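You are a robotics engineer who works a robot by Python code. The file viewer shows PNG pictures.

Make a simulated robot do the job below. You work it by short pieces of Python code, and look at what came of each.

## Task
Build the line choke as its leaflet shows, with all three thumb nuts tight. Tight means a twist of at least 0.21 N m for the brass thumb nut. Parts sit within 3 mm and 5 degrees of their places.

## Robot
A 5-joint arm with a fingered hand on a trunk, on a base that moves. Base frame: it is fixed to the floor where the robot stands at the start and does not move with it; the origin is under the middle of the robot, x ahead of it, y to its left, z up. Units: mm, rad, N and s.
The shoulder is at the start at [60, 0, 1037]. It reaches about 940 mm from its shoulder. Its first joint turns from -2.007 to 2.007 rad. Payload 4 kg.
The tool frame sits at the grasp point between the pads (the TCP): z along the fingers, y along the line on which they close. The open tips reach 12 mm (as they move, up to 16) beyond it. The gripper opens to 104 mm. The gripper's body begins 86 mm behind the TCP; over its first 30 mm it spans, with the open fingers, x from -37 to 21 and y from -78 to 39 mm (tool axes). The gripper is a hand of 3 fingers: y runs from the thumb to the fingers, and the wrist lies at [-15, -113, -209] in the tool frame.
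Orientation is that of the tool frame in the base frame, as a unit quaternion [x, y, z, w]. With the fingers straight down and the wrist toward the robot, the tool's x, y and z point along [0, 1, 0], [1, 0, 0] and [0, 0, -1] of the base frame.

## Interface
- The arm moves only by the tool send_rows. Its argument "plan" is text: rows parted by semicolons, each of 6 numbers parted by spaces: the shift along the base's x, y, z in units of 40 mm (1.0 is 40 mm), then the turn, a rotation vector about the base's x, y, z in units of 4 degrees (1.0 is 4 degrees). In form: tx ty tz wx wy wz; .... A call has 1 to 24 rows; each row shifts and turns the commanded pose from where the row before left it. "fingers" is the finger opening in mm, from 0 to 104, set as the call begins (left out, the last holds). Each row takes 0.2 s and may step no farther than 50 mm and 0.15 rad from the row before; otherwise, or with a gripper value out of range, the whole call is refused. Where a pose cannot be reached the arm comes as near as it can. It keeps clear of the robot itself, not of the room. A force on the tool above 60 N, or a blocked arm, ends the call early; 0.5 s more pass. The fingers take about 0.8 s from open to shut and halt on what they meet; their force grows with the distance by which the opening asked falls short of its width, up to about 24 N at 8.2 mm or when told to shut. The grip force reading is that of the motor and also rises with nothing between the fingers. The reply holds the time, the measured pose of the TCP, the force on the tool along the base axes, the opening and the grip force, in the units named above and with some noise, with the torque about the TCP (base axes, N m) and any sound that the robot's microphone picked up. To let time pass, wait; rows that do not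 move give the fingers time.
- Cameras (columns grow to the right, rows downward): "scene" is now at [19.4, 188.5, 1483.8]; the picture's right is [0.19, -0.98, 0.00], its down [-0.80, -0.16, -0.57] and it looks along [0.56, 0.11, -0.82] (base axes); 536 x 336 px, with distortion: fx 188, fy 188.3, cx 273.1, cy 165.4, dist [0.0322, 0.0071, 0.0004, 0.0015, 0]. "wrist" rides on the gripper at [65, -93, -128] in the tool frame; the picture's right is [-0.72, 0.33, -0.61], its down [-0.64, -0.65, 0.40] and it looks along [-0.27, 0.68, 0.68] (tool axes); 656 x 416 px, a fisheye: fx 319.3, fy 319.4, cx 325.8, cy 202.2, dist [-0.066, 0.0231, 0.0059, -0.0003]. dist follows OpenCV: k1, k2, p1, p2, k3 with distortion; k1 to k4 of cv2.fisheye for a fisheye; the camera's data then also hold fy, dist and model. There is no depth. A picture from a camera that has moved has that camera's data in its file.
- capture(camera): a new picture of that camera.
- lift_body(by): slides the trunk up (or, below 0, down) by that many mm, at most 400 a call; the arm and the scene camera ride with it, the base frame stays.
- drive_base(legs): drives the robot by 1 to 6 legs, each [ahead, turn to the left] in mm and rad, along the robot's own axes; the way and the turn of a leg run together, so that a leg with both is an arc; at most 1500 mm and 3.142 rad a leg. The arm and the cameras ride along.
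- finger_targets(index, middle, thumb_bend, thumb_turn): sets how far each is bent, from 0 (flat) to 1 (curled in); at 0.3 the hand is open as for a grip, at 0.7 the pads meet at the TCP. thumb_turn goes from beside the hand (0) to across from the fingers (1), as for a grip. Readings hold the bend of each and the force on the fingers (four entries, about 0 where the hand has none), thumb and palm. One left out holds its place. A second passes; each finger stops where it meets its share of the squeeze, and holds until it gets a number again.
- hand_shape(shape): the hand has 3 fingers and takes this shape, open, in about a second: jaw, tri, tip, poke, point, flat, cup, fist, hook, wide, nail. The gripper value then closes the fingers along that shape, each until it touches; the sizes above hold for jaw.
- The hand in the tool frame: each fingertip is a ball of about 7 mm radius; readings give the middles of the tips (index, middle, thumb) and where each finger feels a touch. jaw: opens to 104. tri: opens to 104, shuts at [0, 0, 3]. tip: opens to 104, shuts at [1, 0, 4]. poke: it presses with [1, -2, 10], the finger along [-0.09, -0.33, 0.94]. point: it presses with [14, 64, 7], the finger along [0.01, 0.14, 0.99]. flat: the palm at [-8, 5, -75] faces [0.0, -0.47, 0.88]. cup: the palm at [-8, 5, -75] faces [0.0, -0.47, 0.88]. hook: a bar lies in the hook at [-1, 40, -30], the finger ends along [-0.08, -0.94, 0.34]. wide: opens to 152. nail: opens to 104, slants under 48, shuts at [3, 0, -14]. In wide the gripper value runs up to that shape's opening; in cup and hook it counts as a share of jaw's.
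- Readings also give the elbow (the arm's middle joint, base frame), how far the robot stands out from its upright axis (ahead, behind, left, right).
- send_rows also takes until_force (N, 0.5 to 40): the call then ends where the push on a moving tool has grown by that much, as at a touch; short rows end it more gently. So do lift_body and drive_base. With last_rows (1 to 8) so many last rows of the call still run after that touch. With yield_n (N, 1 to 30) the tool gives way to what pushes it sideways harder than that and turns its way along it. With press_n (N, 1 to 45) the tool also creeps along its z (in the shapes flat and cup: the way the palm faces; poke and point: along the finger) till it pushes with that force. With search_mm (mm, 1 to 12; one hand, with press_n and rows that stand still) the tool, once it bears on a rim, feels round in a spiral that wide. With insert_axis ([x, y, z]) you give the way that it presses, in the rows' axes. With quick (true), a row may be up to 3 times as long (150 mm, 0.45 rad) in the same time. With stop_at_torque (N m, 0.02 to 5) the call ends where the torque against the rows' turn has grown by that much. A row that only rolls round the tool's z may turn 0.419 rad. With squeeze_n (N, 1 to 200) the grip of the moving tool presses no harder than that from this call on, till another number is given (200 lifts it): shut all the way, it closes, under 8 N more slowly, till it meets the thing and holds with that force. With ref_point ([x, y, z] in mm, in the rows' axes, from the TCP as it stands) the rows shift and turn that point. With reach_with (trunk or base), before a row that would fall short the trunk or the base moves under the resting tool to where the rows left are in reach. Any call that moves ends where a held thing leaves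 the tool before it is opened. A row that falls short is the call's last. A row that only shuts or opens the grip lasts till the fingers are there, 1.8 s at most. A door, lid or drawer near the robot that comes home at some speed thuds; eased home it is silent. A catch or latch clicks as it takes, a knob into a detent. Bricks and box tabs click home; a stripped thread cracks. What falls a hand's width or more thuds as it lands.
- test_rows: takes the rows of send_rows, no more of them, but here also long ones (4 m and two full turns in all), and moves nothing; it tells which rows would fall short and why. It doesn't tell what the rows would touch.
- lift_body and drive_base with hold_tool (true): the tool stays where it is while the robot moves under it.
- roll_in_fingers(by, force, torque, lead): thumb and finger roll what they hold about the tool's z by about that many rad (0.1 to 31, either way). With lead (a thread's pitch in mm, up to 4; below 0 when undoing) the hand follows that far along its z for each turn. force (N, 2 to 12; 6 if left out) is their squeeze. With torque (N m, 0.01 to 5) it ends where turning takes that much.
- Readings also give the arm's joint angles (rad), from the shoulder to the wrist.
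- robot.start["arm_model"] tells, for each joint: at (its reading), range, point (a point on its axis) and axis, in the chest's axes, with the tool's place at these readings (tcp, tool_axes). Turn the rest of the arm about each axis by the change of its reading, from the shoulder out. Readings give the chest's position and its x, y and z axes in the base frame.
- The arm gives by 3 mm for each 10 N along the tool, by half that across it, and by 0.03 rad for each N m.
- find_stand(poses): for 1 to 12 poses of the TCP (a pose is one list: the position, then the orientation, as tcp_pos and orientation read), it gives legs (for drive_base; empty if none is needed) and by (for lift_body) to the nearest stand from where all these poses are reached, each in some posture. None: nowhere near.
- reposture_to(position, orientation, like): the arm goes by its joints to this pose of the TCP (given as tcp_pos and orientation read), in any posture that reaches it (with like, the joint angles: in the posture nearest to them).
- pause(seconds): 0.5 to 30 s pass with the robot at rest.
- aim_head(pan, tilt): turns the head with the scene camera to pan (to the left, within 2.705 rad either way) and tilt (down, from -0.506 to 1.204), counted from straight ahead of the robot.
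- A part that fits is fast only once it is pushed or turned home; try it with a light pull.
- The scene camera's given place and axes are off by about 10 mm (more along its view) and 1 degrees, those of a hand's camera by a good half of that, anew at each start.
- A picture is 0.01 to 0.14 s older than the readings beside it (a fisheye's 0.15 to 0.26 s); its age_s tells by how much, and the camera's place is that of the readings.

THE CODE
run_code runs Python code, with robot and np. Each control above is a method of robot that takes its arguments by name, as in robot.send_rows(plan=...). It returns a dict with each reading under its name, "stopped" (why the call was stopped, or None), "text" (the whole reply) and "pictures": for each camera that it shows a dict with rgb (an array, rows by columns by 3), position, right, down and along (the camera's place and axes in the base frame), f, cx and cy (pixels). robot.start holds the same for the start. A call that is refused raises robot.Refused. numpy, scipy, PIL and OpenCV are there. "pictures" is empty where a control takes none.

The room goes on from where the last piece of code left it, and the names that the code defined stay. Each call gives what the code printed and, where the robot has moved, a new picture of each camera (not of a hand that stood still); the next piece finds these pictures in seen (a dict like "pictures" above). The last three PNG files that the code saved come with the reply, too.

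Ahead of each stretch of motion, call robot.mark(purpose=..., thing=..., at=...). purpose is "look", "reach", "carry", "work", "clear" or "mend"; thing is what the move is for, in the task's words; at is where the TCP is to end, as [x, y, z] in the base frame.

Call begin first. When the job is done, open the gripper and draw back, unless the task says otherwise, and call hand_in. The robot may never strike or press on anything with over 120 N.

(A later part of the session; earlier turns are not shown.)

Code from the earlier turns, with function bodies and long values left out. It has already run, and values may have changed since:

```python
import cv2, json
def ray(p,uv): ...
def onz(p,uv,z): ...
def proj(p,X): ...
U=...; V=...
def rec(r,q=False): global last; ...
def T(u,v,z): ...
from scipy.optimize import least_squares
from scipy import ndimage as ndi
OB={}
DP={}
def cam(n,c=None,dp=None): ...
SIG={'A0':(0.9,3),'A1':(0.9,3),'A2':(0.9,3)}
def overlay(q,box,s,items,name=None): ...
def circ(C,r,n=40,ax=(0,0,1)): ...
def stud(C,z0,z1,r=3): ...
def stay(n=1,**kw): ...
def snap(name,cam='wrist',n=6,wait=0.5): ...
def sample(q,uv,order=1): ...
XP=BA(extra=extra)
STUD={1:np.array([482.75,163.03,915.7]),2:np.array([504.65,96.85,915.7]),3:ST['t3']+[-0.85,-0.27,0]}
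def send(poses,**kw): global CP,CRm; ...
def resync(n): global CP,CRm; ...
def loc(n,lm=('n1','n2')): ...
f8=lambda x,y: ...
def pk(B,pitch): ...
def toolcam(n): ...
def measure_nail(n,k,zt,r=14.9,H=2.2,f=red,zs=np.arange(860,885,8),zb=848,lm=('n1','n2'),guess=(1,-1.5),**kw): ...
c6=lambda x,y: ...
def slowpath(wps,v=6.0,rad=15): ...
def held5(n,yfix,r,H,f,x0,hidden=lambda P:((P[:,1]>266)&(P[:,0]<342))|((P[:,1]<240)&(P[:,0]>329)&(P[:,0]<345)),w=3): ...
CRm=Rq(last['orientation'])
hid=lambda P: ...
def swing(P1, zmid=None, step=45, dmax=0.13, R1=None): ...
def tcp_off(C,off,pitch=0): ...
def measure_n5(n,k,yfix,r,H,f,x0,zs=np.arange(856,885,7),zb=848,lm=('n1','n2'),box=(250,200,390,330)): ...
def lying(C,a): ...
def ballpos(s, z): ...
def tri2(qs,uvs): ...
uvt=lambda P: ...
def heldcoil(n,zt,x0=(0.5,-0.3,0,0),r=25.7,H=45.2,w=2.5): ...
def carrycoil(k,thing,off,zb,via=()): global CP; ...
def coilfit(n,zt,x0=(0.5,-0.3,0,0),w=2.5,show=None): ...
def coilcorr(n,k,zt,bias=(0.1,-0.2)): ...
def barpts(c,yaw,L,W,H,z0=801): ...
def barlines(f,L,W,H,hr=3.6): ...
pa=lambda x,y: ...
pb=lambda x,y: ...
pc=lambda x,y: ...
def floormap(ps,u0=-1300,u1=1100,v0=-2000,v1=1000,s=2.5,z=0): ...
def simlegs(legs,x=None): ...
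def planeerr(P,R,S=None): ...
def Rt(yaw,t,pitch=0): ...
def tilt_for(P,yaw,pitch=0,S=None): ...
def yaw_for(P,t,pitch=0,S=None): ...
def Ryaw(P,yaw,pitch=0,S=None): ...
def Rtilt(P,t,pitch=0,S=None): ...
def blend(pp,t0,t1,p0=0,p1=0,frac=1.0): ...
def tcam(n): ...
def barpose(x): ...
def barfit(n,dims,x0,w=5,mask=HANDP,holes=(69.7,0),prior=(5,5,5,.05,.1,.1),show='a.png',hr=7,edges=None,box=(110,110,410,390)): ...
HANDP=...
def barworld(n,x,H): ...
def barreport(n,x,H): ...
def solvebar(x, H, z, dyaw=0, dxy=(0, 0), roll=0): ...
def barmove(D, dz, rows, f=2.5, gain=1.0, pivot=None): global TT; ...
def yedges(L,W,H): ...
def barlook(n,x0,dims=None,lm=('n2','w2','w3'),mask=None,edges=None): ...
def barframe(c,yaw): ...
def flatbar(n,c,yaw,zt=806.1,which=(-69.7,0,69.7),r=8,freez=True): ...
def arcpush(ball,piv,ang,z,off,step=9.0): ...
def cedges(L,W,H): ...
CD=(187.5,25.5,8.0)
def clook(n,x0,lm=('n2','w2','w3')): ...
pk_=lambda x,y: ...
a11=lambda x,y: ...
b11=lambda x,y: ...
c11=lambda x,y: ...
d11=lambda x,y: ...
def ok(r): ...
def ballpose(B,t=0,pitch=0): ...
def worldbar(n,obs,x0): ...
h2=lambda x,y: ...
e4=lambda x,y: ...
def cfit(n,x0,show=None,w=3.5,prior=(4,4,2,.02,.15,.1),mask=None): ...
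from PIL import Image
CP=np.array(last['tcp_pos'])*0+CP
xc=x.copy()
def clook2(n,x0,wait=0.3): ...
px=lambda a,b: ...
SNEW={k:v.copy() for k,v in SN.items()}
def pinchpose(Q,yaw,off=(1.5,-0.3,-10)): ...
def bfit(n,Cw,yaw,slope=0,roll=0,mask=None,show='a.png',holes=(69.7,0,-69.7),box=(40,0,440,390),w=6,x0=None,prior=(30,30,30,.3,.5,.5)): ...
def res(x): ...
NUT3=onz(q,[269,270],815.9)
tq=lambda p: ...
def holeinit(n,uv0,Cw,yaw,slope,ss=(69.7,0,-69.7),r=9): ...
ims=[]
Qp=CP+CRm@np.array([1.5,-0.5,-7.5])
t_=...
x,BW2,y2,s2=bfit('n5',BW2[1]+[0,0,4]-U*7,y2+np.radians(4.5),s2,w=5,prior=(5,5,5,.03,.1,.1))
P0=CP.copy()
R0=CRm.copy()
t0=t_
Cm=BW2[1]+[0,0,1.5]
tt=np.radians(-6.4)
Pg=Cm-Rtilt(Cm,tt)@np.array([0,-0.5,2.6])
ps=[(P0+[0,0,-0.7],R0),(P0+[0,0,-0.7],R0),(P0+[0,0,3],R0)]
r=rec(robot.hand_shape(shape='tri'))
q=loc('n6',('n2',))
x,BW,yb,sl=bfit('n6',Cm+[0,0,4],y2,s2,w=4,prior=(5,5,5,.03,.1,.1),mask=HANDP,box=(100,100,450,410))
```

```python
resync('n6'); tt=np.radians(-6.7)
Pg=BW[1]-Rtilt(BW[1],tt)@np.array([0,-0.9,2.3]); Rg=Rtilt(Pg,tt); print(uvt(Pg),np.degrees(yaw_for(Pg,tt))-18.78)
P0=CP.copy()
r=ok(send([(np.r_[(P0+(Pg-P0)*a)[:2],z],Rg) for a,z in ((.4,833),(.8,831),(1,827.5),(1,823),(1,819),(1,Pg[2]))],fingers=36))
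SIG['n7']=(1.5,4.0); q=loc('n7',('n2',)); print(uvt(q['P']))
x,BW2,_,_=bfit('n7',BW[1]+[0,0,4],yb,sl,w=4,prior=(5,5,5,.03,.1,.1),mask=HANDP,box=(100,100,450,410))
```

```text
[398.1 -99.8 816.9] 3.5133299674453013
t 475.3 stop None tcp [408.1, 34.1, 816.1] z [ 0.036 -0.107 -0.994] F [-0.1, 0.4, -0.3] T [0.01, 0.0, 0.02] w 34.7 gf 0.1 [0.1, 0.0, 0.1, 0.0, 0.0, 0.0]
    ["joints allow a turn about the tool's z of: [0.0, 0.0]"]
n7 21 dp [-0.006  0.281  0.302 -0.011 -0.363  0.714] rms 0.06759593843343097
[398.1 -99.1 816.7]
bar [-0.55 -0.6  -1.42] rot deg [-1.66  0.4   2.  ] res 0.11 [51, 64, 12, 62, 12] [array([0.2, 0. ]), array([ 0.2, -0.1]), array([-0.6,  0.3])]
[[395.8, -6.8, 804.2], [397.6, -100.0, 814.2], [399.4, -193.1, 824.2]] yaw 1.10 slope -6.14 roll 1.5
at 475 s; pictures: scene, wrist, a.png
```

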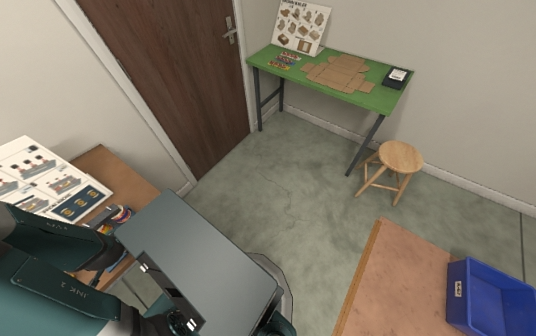

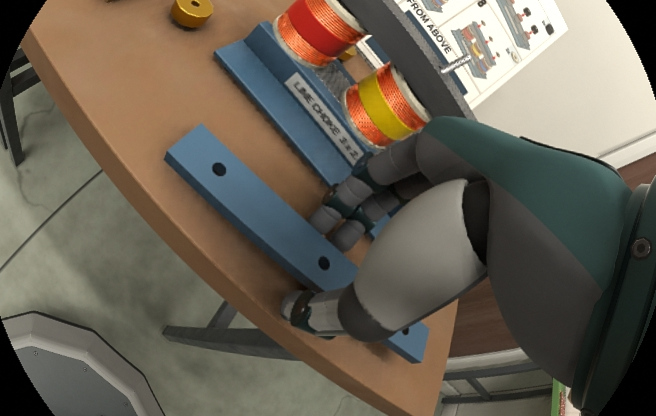

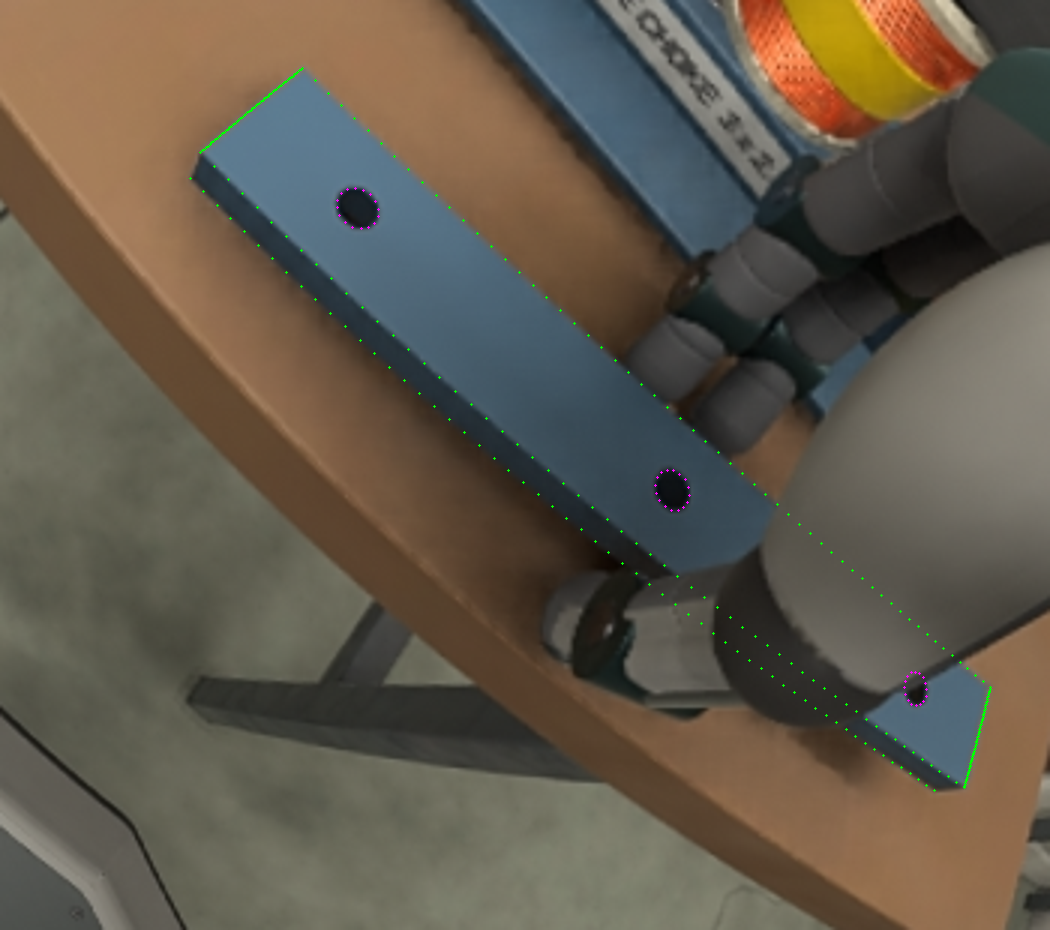

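```python
r=ok(stay(1,fingers=19.5,squeeze_n=10)); print(r.get('touch'),r['fingertips'])
SIG['n8']=(1.5,4.0); q=loc('n8',('n2',)); print(uvt(q['P']))
x,BW2,_,_=bfit('n8',None,0,x0=x,w=4,prior=(5,5,5,.03,.1,.1),mask=HANDP,box=(100,100,450,410))
```

```text
t 476.4 stop None tcp [408.2, 34.1, 816.1] z [ 0.036 -0.107 -0.994] F [0.4, 0.9, -0.9] T [0.01, -0.01, 0.0] w 24.3 gf 10.4 [4.3, 3.8, 0.0, 0.0, 8.2, 0.0]
    ['mean force: [-0.03, -0.1, 0.0]', 'touch: [[8.6, 13.4, 4.1], [-9.5, 12.3, 2.9], [0.4, -12.5, 1.9]]', "joints allow a turn about the tool's z of: [0.0, 0.0]"]
[[8.6, 13.4, 4.1], [-9.5, 12.3, 2.9], [0.4, -12.5, 1.9]] [[8.1, 18.4, 4.0], [-9.1, 18.0, 4.1], [0.5, -18.9, 1.8]]
n8 21 dp [-0.189  0.386  0.328  0.036 -0.777  0.982] rms 0.06655902636415983
[398.1 -99.  816.7]
bar [-0.71 -0.41 -1.43] rot deg [-0.81  0.47  1.93] res 0.12 [52, 64, 12, 62, 12] [array([0.1, 0. ]), array([ 0. , -0.1]), array([0.3, 1.3])]
[[395.8, -6.8, 804.3], [397.7, -100.0, 814.2], [399.7, -193.1, 824.2]] yaw 1.18 slope -6.09 roll 0.7
at 476 s; pictures: scene, wrist, a.png
```

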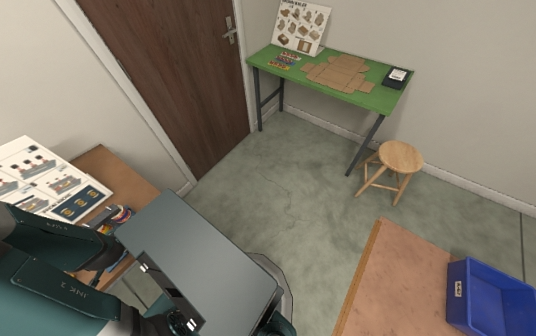

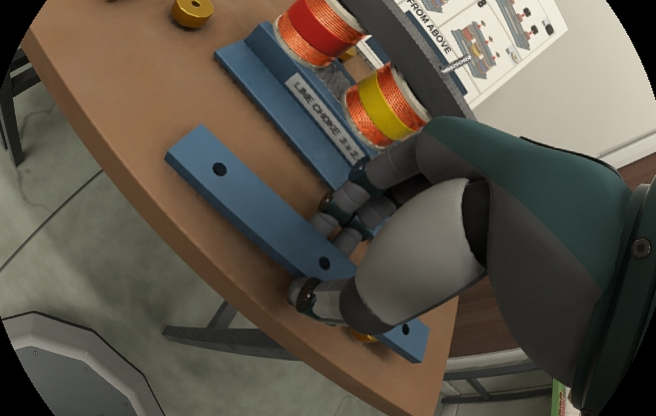

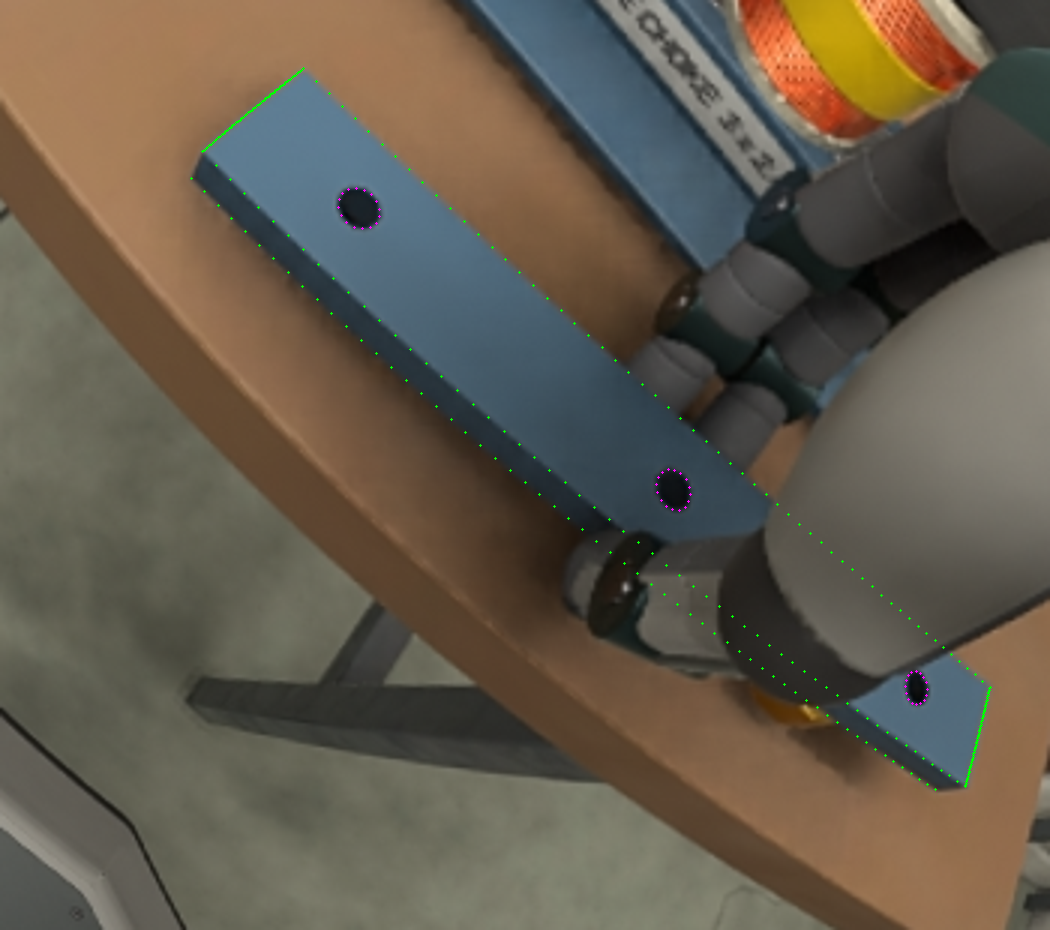

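```python
r=ok(stay(3,fingers=22.6)); print(r.get('touch'),r['fingertips'])
```

```text
t 477.7 stop None tcp [408.3, 34.1, 816.4] z [ 0.036 -0.107 -0.994] F [0.5, 0.8, 0.4] T [0.05, 0.01, -0.02] w 23.3 gf 0.8 [0.9, 0.9, 0.0, 0.0, 1.2, 0.0]
    ['mean force: [0.15, 0.17, 0.63]', 'touch: [[8.8, 12.3, 3.9], [-7.9, 11.7, 3.9], [-0.2, -14.1, 3.2]]', "joints allow a turn about the tool's z of: [0.0, 0.0]"]
[[8.8, 12.3, 3.9], [-7.9, 11.7, 3.9], [-0.2, -14.1, 3.2]] [[8.9, 19.0, 3.9], [-9.1, 18.0, 4.1], [-0.1, -20.3, 3.3]]
at 478 s; pictures: scene, wrist
```

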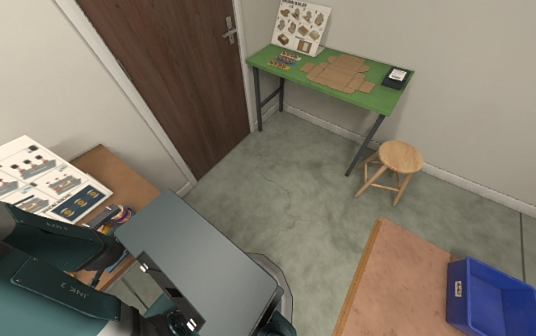

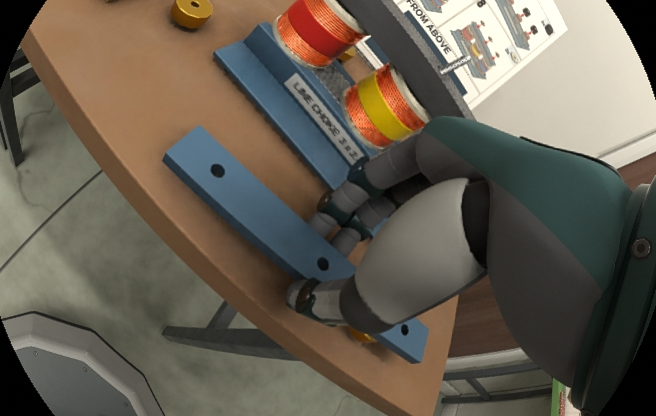

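```python
r=ok(stay(4,fingers=19.5,squeeze_n=7)); print(r.get('touch'),r['fingertips'])
SIG['n9']=(1.5,4.0); q=loc('n9',('n2',)); print(uvt(q['P']))
x,BW2,_,_=bfit('n9',None,0,x0=x,w=4,prior=(5,5,5,.03,.1,.1),mask=HANDP,box=(100,100,450,410))
```

```text
t 478.6 stop None tcp [408.1, 34.1, 816.1] z [ 0.036 -0.107 -0.994] F [-0.1, 0.1, -0.3] T [-0.01, -0.03, -0.03] w 23.3 gf 7.1 [3.1, 3.0, 0.0, 0.0, 6.1, 0.1]
    ['mean force: [0.03, -0.04, 0.1]', 'touch: [[8.8, 13.3, 3.3], [-10.0, 12.2, 3.5], [0.0, -13.3, 2.8]]', "joints allow a turn about the tool's z of: [0.0, 0.0]"]
[[8.8, 13.3, 3.3], [-10.0, 12.2, 3.5], [0.0, -13.3, 2.8]] [[8.7, 17.6, 4.2], [-9.1, 18.0, 4.1], [0.1, -18.7, 2.6]]
n9 21 dp [-0.177  0.21   0.293  0.271 -0.673  0.458] rms 0.06577527010580628
[398.  -99.1 816.7]
bar [-0.7  -1.03 -1.44] rot deg [-1.87  0.32  1.66] res 0.12 [53, 64, 12, 61, 12] [array([0.1, 0.1]), array([ 0., -0.]), array([0.1, 0.7])]
[[394.7, -7.0, 804.1], [397.1, -100.1, 814.2], [399.5, -193.2, 824.4]] yaw 1.48 slope -6.22 roll 1.7
at 479 s; pictures: scene, wrist, a.png
```

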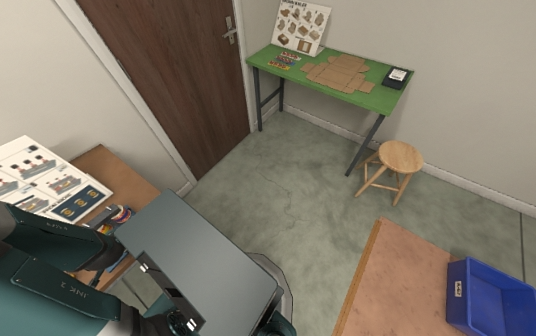

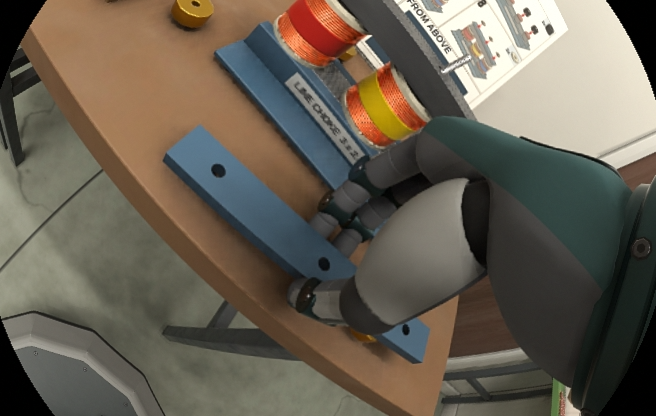

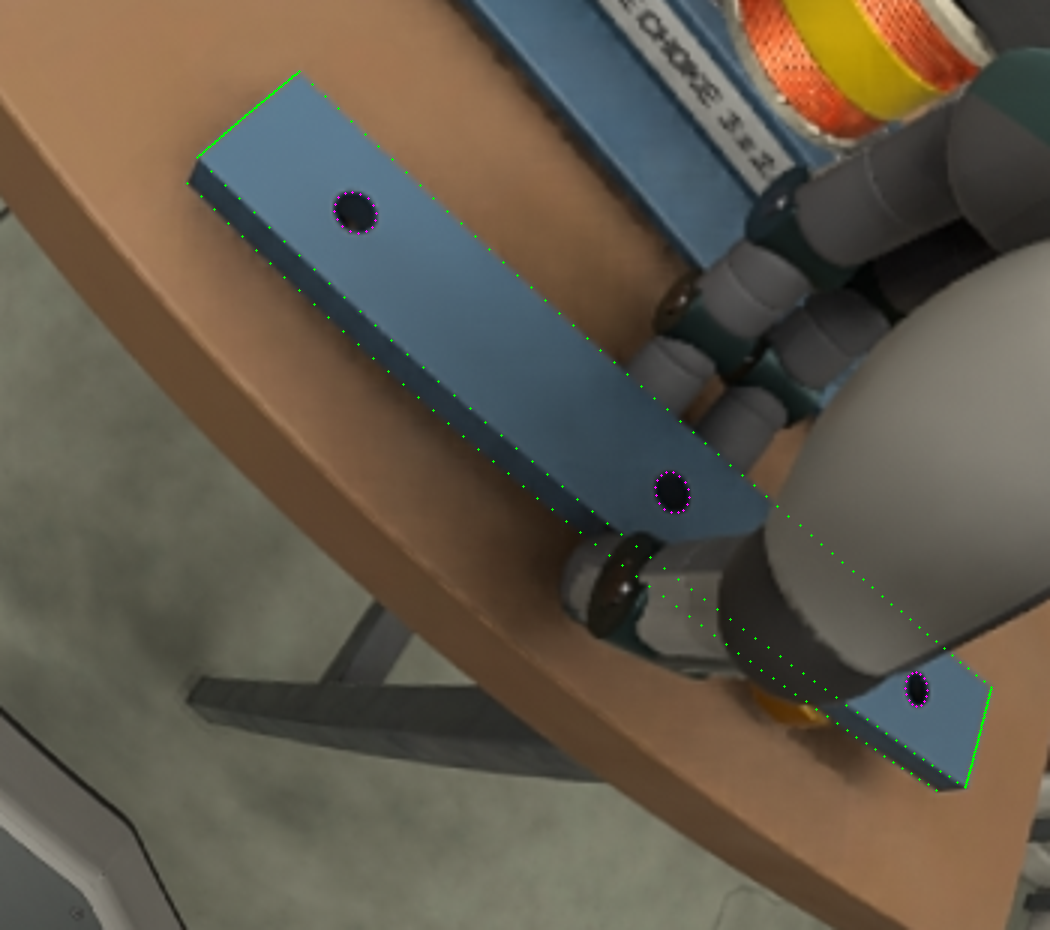

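```python
q1=cam('n1')
def onu(q,uv,u):
    d=ray(q,uv); o=q['position']; return o+d*((u-o@U)/(d@U))
b4=lambda a,b:np.array([90+(a+.5)/4-.5,150+(b+.5)/4-.5])
ZY=895.2
FE=[onz(q1,b4(268,190),ZY),onz(q1,b4(245,242),ZY-20.3),onz(q1,b4(1137,852),ZY-20.3),onz(q1,b4(43,483),807.5),onz(q1,b4(138,352),826),onz(q1,b4(133,378),807.5),
    onz(q1,b4(300,520),822),onz(q1,b4(750,828),822),onz(q1,b4(925,905),826),onz(q1,b4(430,422),874),onz(q1,b4(345,347),874),onz(q1,b4(775,690),874),onz(q1,b4(520,497),874),onz(q1,b4(700,622),874),
    onz(q1,b4(412,205),ZY),onz(q1,b4(785,512),ZY),onz(q1,b4(1098,738),ZY),onz(q1,b4(705,698),870),onz(q1,b4(945,870),870)]
print([uvt(f).tolist() for f in FE])
LOCX=list(FE)+[onz(q1,OB[k]['n1'],XP[k][2]) if k[0]!='L' else q1['position']+ray(q1,OB[k]['n1'])*np.linalg.norm(XP[k]-q1['position']) for k in OB if 'n1' in OB[k] and k in XP and k!='n1']
NF=len(FE); print(len(LOCX))
def match(qa,qb,X,r=6,s=3):
    ua,ub=proj(qa,X),proj(qb,X); g=np.arange(-r,r+1.); G=np.stack(np.meshgrid(g,g),-1)
    A=sample(qa,ua+G,1); A=A-A.mean((0,1)); A/=np.linalg.norm(A)
    g2=np.arange(-r-s,r+s+1.); B=sample(qb,ub+np.stack(np.meshgrid(g2,g2),-1),1).astype(np.float32)
    m=cv2.matchTemplate(B,A.astype(np.float32),cv2.TM_CCOEFF_NORMED); j,i=np.unravel_index(m.argmax(),m.shape); d=np.array([i-s,j-s],float)
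    def f(d):
        B=sample(qb,ub+d+G,1); B=B-B.mean((0,1)); return (B/np.linalg.norm(B)-A).ravel()
    o=least_squares(f,d+0.01,diff_step=None,x_scale=1,jac='3-point',max_nfev=10); return ub+o.x,1-o.cost
def locfine(n,ref='n1',LX=None,nf=None,pre=True):
    LX=np.array(LOCX if LX is None else LX); nf=NF if nf is None else nf
    qa=dict(cam(ref)); qa['rgb']=cv2.GaussianBlur(qa['rgb'].astype(np.float32),(0,0),0.8); qb=dict(cam(n)); qb['rgb']=cv2.GaussianBlur(qb['rgb'].astype(np.float32),(0,0),0.8)
    global sample
    s0=sample; sample=lambda q,uv,order=1:np.stack([cv2.remap(q['rgb'][...,k],uv[...,0].astype(np.float32),uv[...,1].astype(np.float32),cv2.INTER_CUBIC) for k in range(3)],-1).astype(float) if False else np.stack([ndi.map_coordinates(q['rgb'][...,k],[uv[...,1],uv[...,0]],order=1,mode='nearest',output=float) for k in range(3)],-1)
    try: M=[match(qa,qb,X) for X in LX]
    finally: sample=s0
    uv=np.array([m[0] for m in M]); sc=np.array([m[1] for m in M]); good=sc>0.93; w=np.where(np.arange(len(LX))<nf,1,0.5)[:,None]/0.15
    def res(x):
        z=((proj(cam(n,None,x),LX)-uv)*w)[good].ravel(); return np.r_[z/(1+z*z/2)**.35,x[:3]/2,x[3:]/5]
    s=least_squares(res,DP[n]); old=cam(n)['P']; DP[n]=s.x; e=proj(cam(n),LX)-uv
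    print(n,'good',good[:nf].sum(),good[nf:].sum(),'shift',uvt(cam(n)['P']-old),'rms near %.2f far %.2f'%(np.sqrt((e[:nf][good[:nf]]**2).mean()),np.sqrt((e[nf:][good[nf:]]**2).mean())))
    return e,good
STUD_OLD={k:v.copy() for k,v in STUD.items()}
for k in STUD: STUD[k]=SNEW[k].copy()
for n,xx in (('m5',xc),('m6',xc),('m7',np.array([0.8,-1.5,0,0.026,0.025,-0.008]))):
    e,good=locfine(n); print(np.round(e[:NF][good[:NF]],1).tolist())
    xx=barfit(n,CD,xx,mask=HANDP,holes=(0,-69.7),edges=cedges(*CD),w=3,prior=(30,30,30,.3,.5,.5),show=None,hr=7); barreport(n,xx,8.0)
```

```text
[[493.1, 16.5, 895.2], [493.5, 16.8, 874.9], [500.8, -176.7, 874.9], [454.5, 26.9, 807.5], [482.6, 25.5, 826.0], [483.0, 25.7, 807.5], [480.1, -16.6, 822.0], [481.4, -123.8, 822.0], [484.5, -168.2, 826.0], [491.8, -21.8, 874.0], [492.1, -4.9, 874.0], [490.5, -90.9, 874.0], [491.5, -39.4, 874.0], [492.8, -74.1, 874.0], [506.4, -0.0, 895.2], [506.8, -69.9, 895.2], [506.6, -140.0, 895.2], [483.8, -82.4, 870.0], [479.8, -138.0, 870.0]]
94
m5 good 17 75 shift [-0.2  0.1 -0.4] rms near 0.30 far 0.11
[[-0.1, 0.2], [0.1, -0.0], [0.1, 0.0], [0.0, 0.1], [0.0, -0.0], [-0.0, -0.0], [0.1, 0.1], [-0.2, -0.1], [0.2, 0.0], [0.3, 0.1], [-0.6, -0.5], [-0.1, -0.0], [-0.1, 0.1], [-0.9, -0.8], [0.7, -0.6], [-0.1, 0.0], [0.0, -0.1]]
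bar [-0.33 -1.74 -1.57] rot deg [-0.42 -0.23  0.73] res 0.13 [57, 64, 12, 61, 12] [array([-0. ,  0.1]), array([0.2, 0.4])]
to go (u,v,z): [[0.7, 0.5, -1.5], [1.1, 0.4, -3.2], [1.5, 0.4, -4.9]]
m6 good 18 75 shift [-0.1 -0.  -0. ] rms near 0.29 far 0.13
[[-0.5, 0.6], [-0.0, 0.0], [-0.2, -0.1], [-0.0, 0.0], [0.0, -0.2], [0.0, -0.2], [0.1, 0.1], [0.3, 0.1], [-0.1, -0.0], [-0.1, 0.0], [1.0, 0.6], [0.1, -0.1], [-0.2, 0.2], [-0.4, -0.3], [0.2, -0.3], [0.1, -0.4], [-0.4, 0.1], [0.1, 0.1]]
bar [-0.33 -1.74 -1.58] rot deg [-0.42 -0.23  0.74] res 0.13 [57, 64, 12, 61, 12] [array([-0.1,  0.2]), array([0.2, 0.4])]
to go (u,v,z): [[-0.6, -0.4, -1.0], [-0.3, -0.4, -2.6], [0.1, -0.5, -4.2]]
m7 good 17 75 shift [-0.2 -0.  -0.2] rms near 0.38 far 0.10
[[-0.5, 0.6], [0.0, -0.0], [-0.6, -0.2], [-0.1, -0.0], [-0.0, 0.0], [0.0, -0.1], [0.1, 0.1], [-0.0, -0.0], [-0.1, -0.0], [-0.1, -0.1], [0.7, 0.3], [-0.0, -0.1], [-0.0, 0.5], [1.3, 0.9], [0.3, -0.3], [0.0, 0.3], [0.0, 0.2]]
bar [ 0.78 -1.47  0.11] rot deg [ 1.44  1.39 -0.46] res 0.12 [56, 61, 12, 60, 12] [array([ 0. , -0.1]), array([0.1, 0.2])]
to go (u,v,z): [[0.8, -2.9, -0.6], [-0.3, -2.9, -0.1], [-1.5, -2.9, 0.3]]
at 479 s; pictures: none, as the robot has not moved
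```

```python
xc=x.copy(); resync('n9')
Ph,Rh,v_=solvebar(xc,8.0,921.5); print(uvt(Ph))
TT,PP=v_[1],v_[2]*0.5; BOT=barpose(xc)(0,0,8.0)
Ph=np.r_[STUD[2][:2],921.5]-Rtilt(Ph,TT,PP)@BOT
robot.mark(purpose='carry',thing='clamp bar',at=Ph.round().tolist())
pp=slowpath([CP+[0,0,45],T(425,-90,925),T(470,-76,941),Ph+[0,0,12],Ph],v=15,rad=25)
pp[0]=CP+[0,0,3]; pp[1]=CP+[0,0,12]; pp[2]=CP+[0,0,26]
n_=len(pp); ps=[(p,Rtilt(p,tt+(TT-tt)*a,PP*a)) for p,a in zip(pp,np.clip((np.arange(n_)-1)/(n_-5),0,1))]
r=ok(send(ps)); print(r.get('touch'),r['fingertips'])
def clook3(n,x0):
    SIG[n]=(1.5,4.0); q=loc(n,('n2','w2','w3')); locfine(n); q=cam(n)
    x=barfit(n,CD,np.array(x0,float),mask=HANDP,holes=(0,-69.7),edges=cedges(*CD),w=4,prior=(30,30,30,.3,.5,.5),show=None,hr=7)
    D=barreport(n,x,8.0); print('P',uvt(q['P']),'P-CP',uvt(q['P']-CP))
    f=barpose(x); W=lambda *a:q['P']+f(*a)@q['R'].T
    overlay(q,(130,100,440,390),4,sum([stud(STUD[k],ZY,917,3) for k in STUD],[])+[(W(*np.linspace(a,b,60).T),(0,255,0)) for a,b in cedges(*CD)],'a.png')
    return x,D
x,D=clook3('o0',xc)
```

```text
yaw,tilt,pitch [20.156 -1.923  1.916] bar slope deg (left end up +) -1.6262400917081186
[509.7 -70.7 928. ]
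t 482.2 stop None tcp [504.0, 95.1, 926.7] z [ 0.002 -0.038 -0.999] F [0.6, -0.4, -0.8] T [0.03, -0.02, 0.0] w 23.1 gf 7.0 [2.9, 3.1, 0.0, 0.0, 6.2, 0.0]
    ['touch: [[9.8, 13.1, 3.5], [-8.3, 12.1, 3.4], [-0.2, -14.2, 2.3]]', "joints allow a turn about the tool's z of: [0.0, 0.0]"]
[[9.8, 13.1, 3.5], [-8.3, 12.1, 3.4], [-0.2, -14.2, 2.3]] [[8.7, 17.6, 4.2], [-9.5, 17.1, 4.2], [0.1, -18.7, 2.6]]
o0 76 dp [ 0.284 -0.621  1.07   1.597 -0.474  4.247] rms 0.26986257235812244
o0 good 16 75 shift [-0.1  0.1  0. ] rms near 0.64 far 0.14
bar [-1.13 -1.34 -1.35] rot deg [-1.84  1.69  1.57] res 0.09 [55, 64, 12, 61, 12] [array([-0.1,  0.4]), array([0. , 0.1])]
to go (u,v,z): [[2.3, 1.5, -3.4], [2.0, 1.5, -3.9], [1.8, 1.5, -4.4]]
P [507.9 -72.  927.5] P-CP [-1.8 -1.3 -0.5]
at 482 s; pictures: scene, wrist, a.png
```

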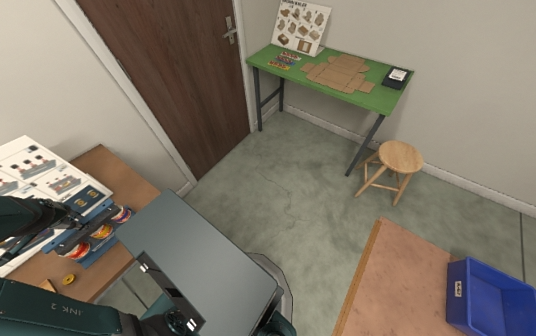

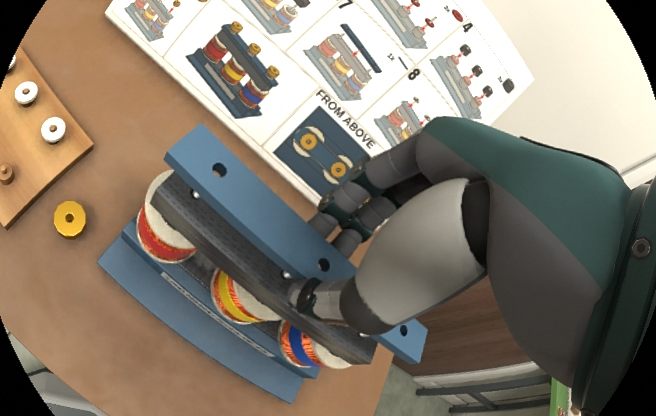

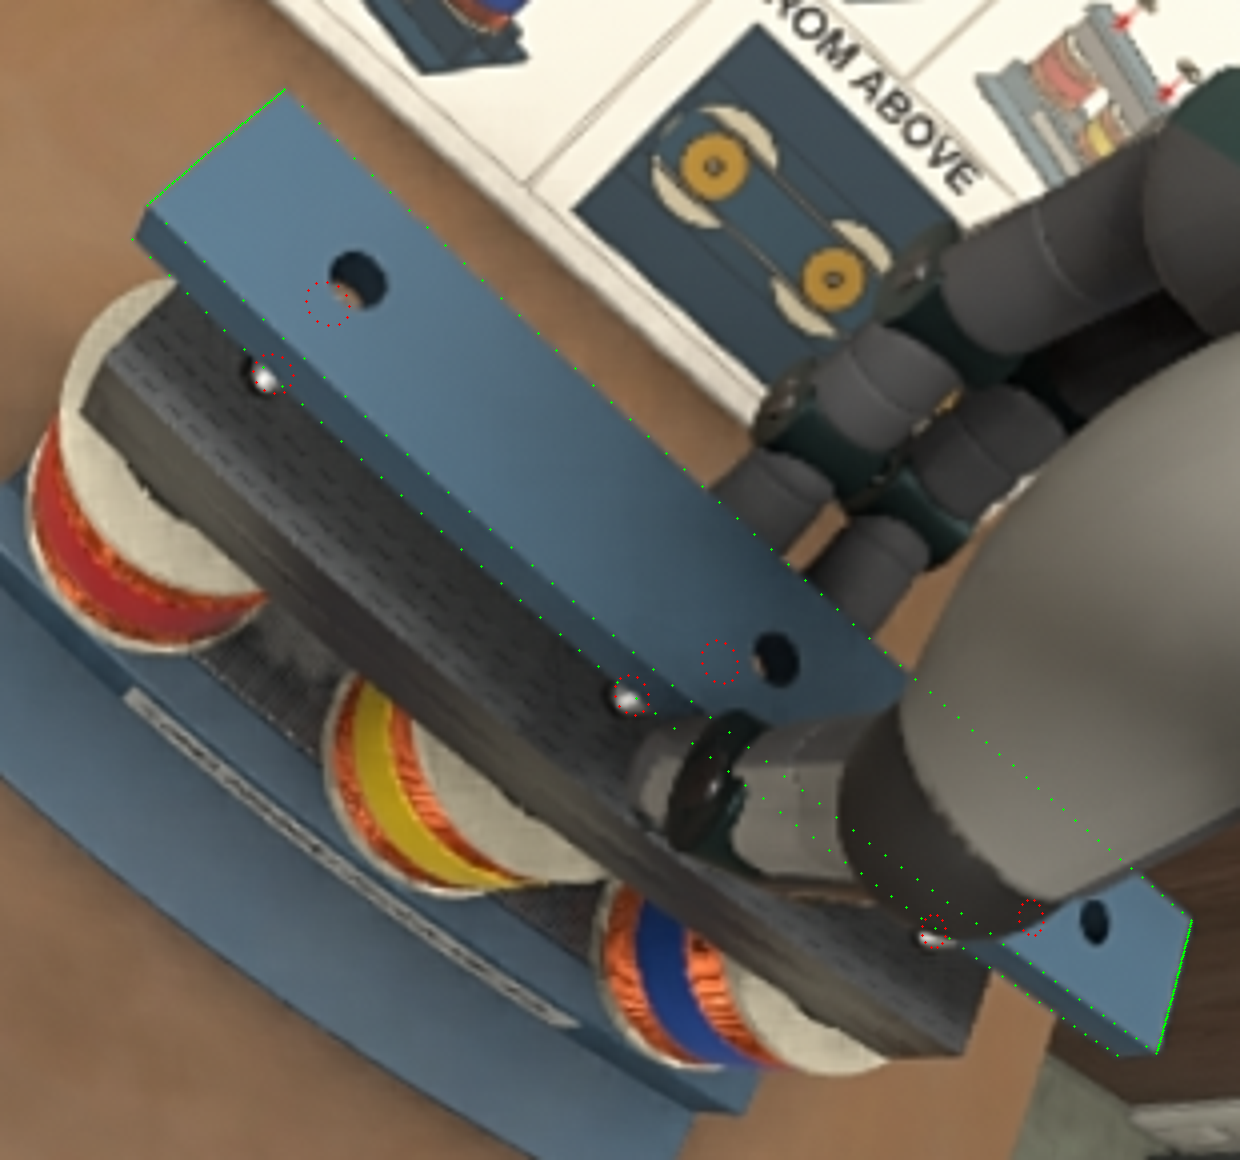

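```python
BOT=barpose(x)(0,0,8.0)
r=ok(barmove(D,0,[0.5,1.3],f=0)); print(r.get('touch'))
x,D=clook3('o1',x)
```

```text
dyaw -0.21627644291073145 tilt -1.7566429988671275 shift [1.428 2.075 0.   ]
t 483.1 stop None tcp [505.3, 99.1, 927.2] z [ 0.001 -0.037 -0.999] F [0.3, -0.5, -1.1] T [0.01, -0.04, -0.02] w 23.1 gf 6.4 [3.0, 3.0, 0.1, 0.0, 6.3, 0.0]
    ['touch: [[8.5, 13.3, 3.3], [-8.9, 11.9, 4.3], [0.4, -13.7, 2.7]]', "joints allow a turn about the tool's z of: [0.0, 0.0]"]
[[8.5, 13.3, 3.3], [-8.9, 11.9, 4.3], [0.4, -13.7, 2.7]]
o1 77 dp [-0.013 -0.347 -0.386  2.043 -0.317  3.781] rms 0.2659789932493437
o1 good 19 75 shift [-0.1  0.1 -0. ] rms near 0.34 far 0.16
bar [-1.12 -1.33 -1.34] rot deg [-1.9   1.68  1.57] res 0.11 [55, 64, 12, 61, 12] [array([-0.1,  0.3]), array([0. , 0.1])]
to go (u,v,z): [[-0.3, -0.7, -1.9], [-0.7, -0.7, -2.2], [-1.1, -0.7, -2.6]]
P [510.5 -69.8 925.9] P-CP [-1.1 -0.6 -0.8]
at 483 s; pictures: scene, wrist, a.png
```

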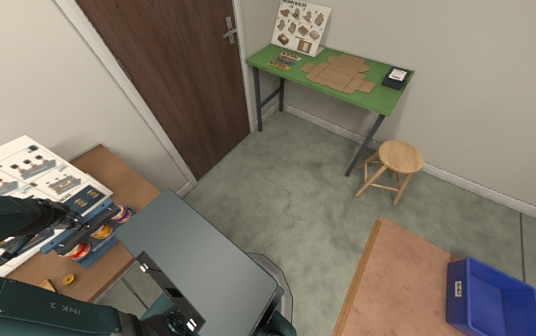

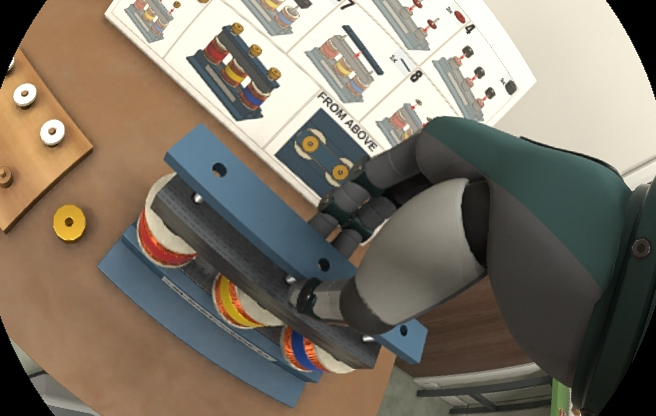

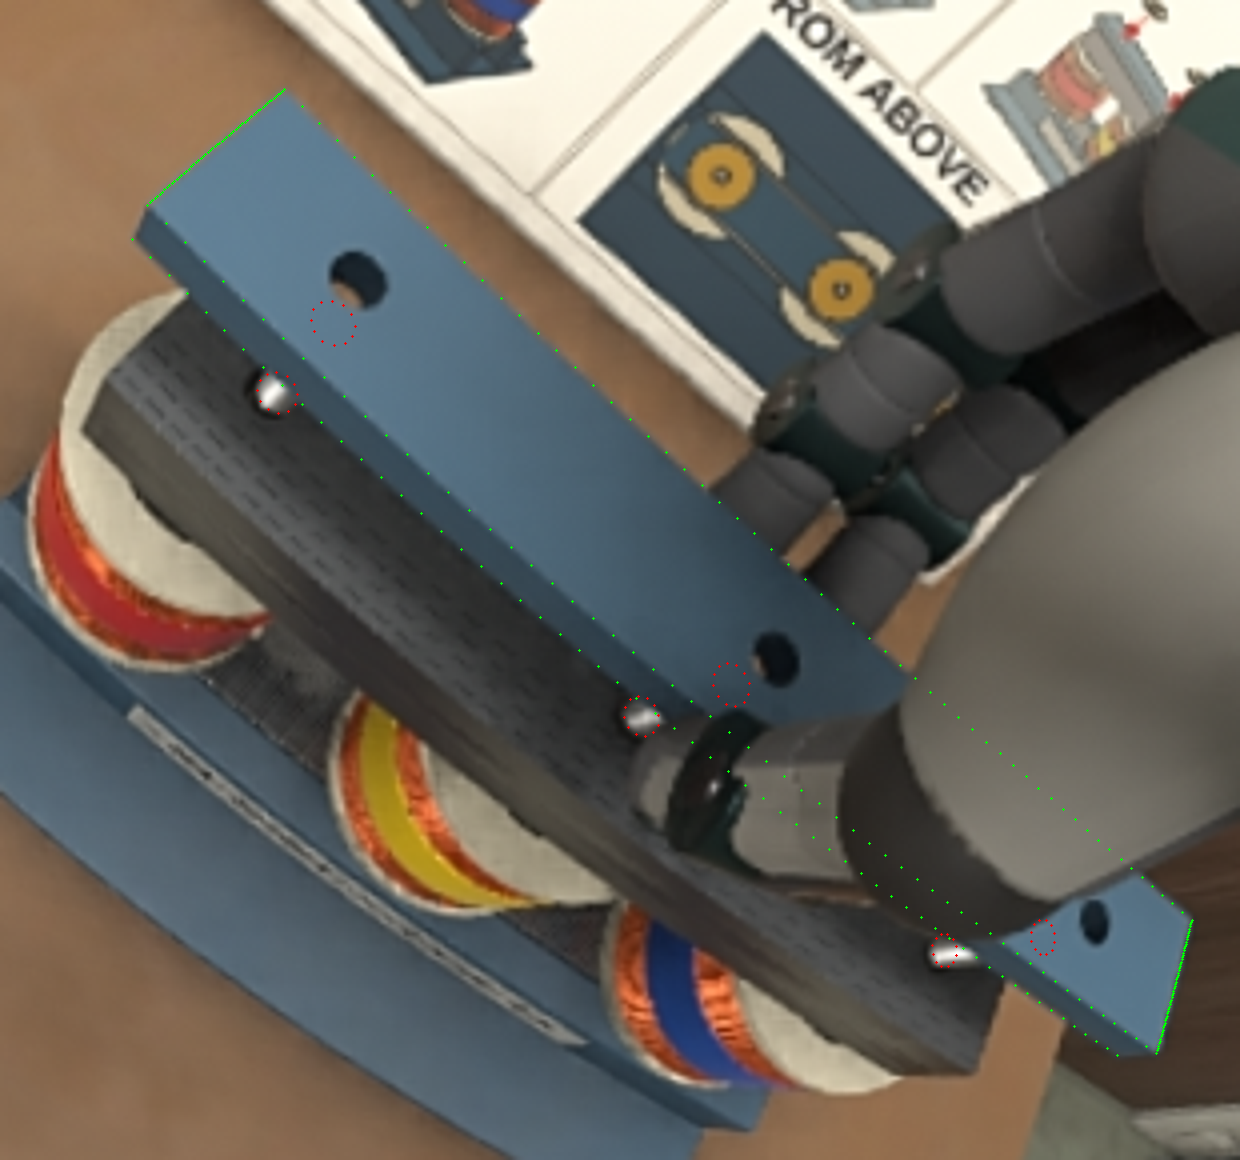

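```python
D_=D+V*0.2
r=ok(barmove(D_,0,[0.2,0.5],f=0)); print(r.get('touch'))
x,D=clook3('o2',x)
```

```text
dyaw -0.30964695894131344 tilt -1.5184530304507324 shift [-0.47  -0.725  0.   ]
t 483.7 stop None tcp [505.8, 98.1, 925.4] z [ 0.    -0.034 -0.999] F [-0.2, 0.2, -0.9] T [0.01, 0.0, 0.0] w 23.1 gf 7.0 [3.0, 3.1, 0.1, 0.0, 6.3, 0.1]
    ['touch: [[8.6, 12.8, 3.9], [-8.9, 11.8, 4.5], [0.0, -14.0, 3.3]]', "joints allow a turn about the tool's z of: [0.0, 0.0]"]
[[8.6, 12.8, 3.9], [-8.9, 11.8, 4.5], [0.0, -14.0, 3.3]]
o2 78 dp [-0.637 -0.295  1.073  2.876 -0.984  4.772] rms 0.26464555184935085
o2 good 19 75 shift [-0.1  0.1  0. ] rms near 0.56 far 0.17
bar [-1.13 -1.34 -1.38] rot deg [-1.97  1.72  1.54] res 0.1 [55, 64, 12, 61, 12] [array([-0. ,  0.3]), array([0. , 0.1])]
to go (u,v,z): [[0.1, 0.0, -2.8], [0.1, 0.0, -2.8], [0.2, 0.0, -2.9]]
P [509.7 -70.5 926.4] P-CP [-1.2 -0.8  0.2]
at 484 s; pictures: scene, wrist, a.png
```

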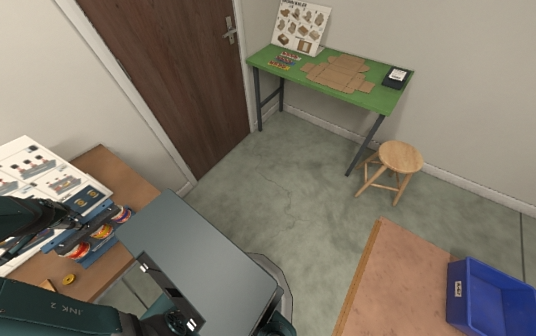

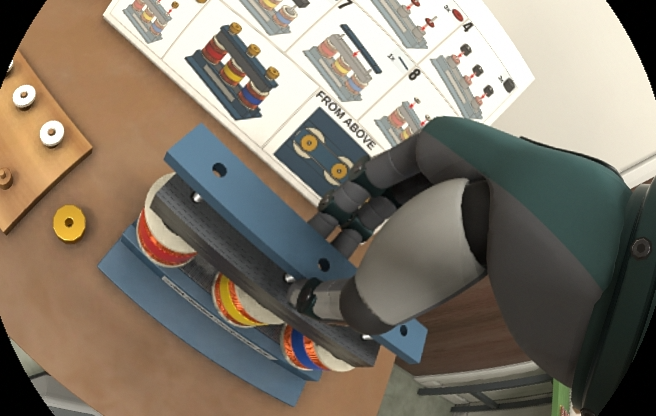

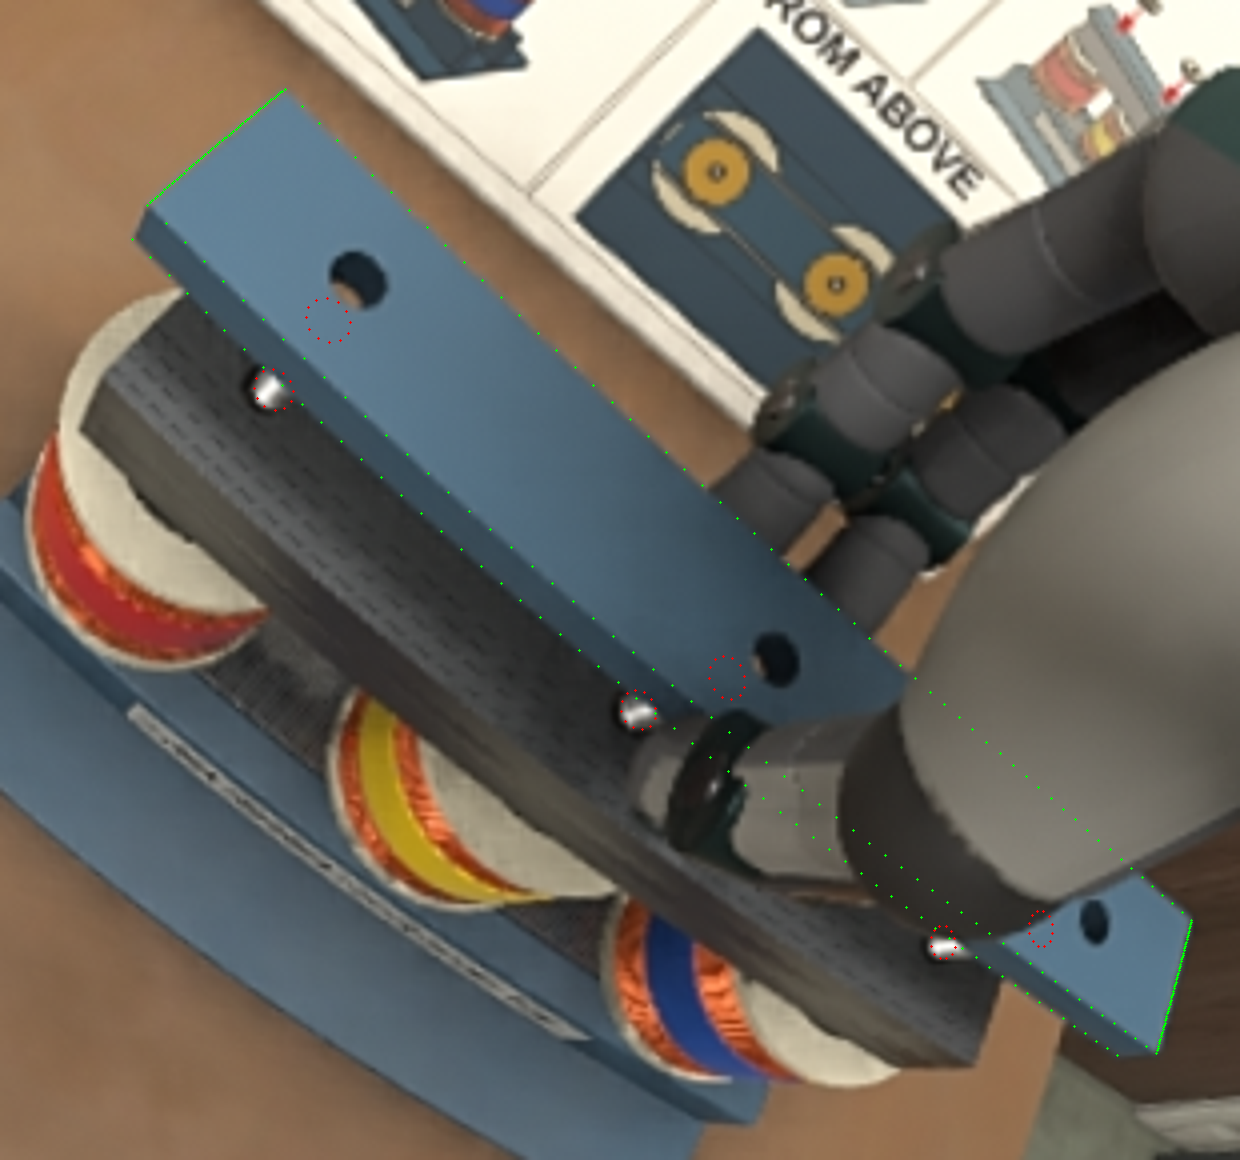

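```python
P0=CP+U*0.1
r=send([(P0+[0,0,-z],CRm) for z in (1.5,3.5,5.5)]); print(r.get('touch'),r['fingertips'])
x,D=clook3('o3',x)
```

```text
t 485.3 stop stopped in row 3: the held thing left the tool; the commanded pose is now the measured one tcp [505.5, 97.5, 921.7] z [ 0.    -0.034 -0.999] F [-0.7, 0.4, -0.3] T [0.0, 0.02, 0.02] w 17.5 gf 0.0 [0.0, 0.0, 0.0, 0.0, 0.1, 0.1]
    ["joints allow a turn about the tool's z of: [0.0, 0.0]", 'stopped in row 3: the held thing left the tool; the commanded pose is now the measured one']
None [[8.8, 16.2, 4.0], [-9.5, 17.1, 4.2], [-0.5, -18.6, 3.1]]
o3 70 dp [-0.465 -0.167 -0.377  2.457 -0.013  4.81 ] rms 0.2659284897656414
o3 good 17 75 shift [-0.1  0.1 -0.2] rms near 1.78 far 0.14
bar [-20.27   3.84   5.09] rot deg [-11.8    1.78   0.7 ] res 0.77 [20, 20, 9, 23, 2] [array([-5.8, -4. ]), array([1.1, 3. ])]
to go (u,v,z): [[-5.7, 18.6, 8.4], [-7.0, 18.6, 8.5], [-8.2, 18.6, 8.6]]
P [509.9 -69.9 920.8] P-CP [-0.1  0.5 -0.9]
at 485 s; pictures: scene, wrist, a.png
```

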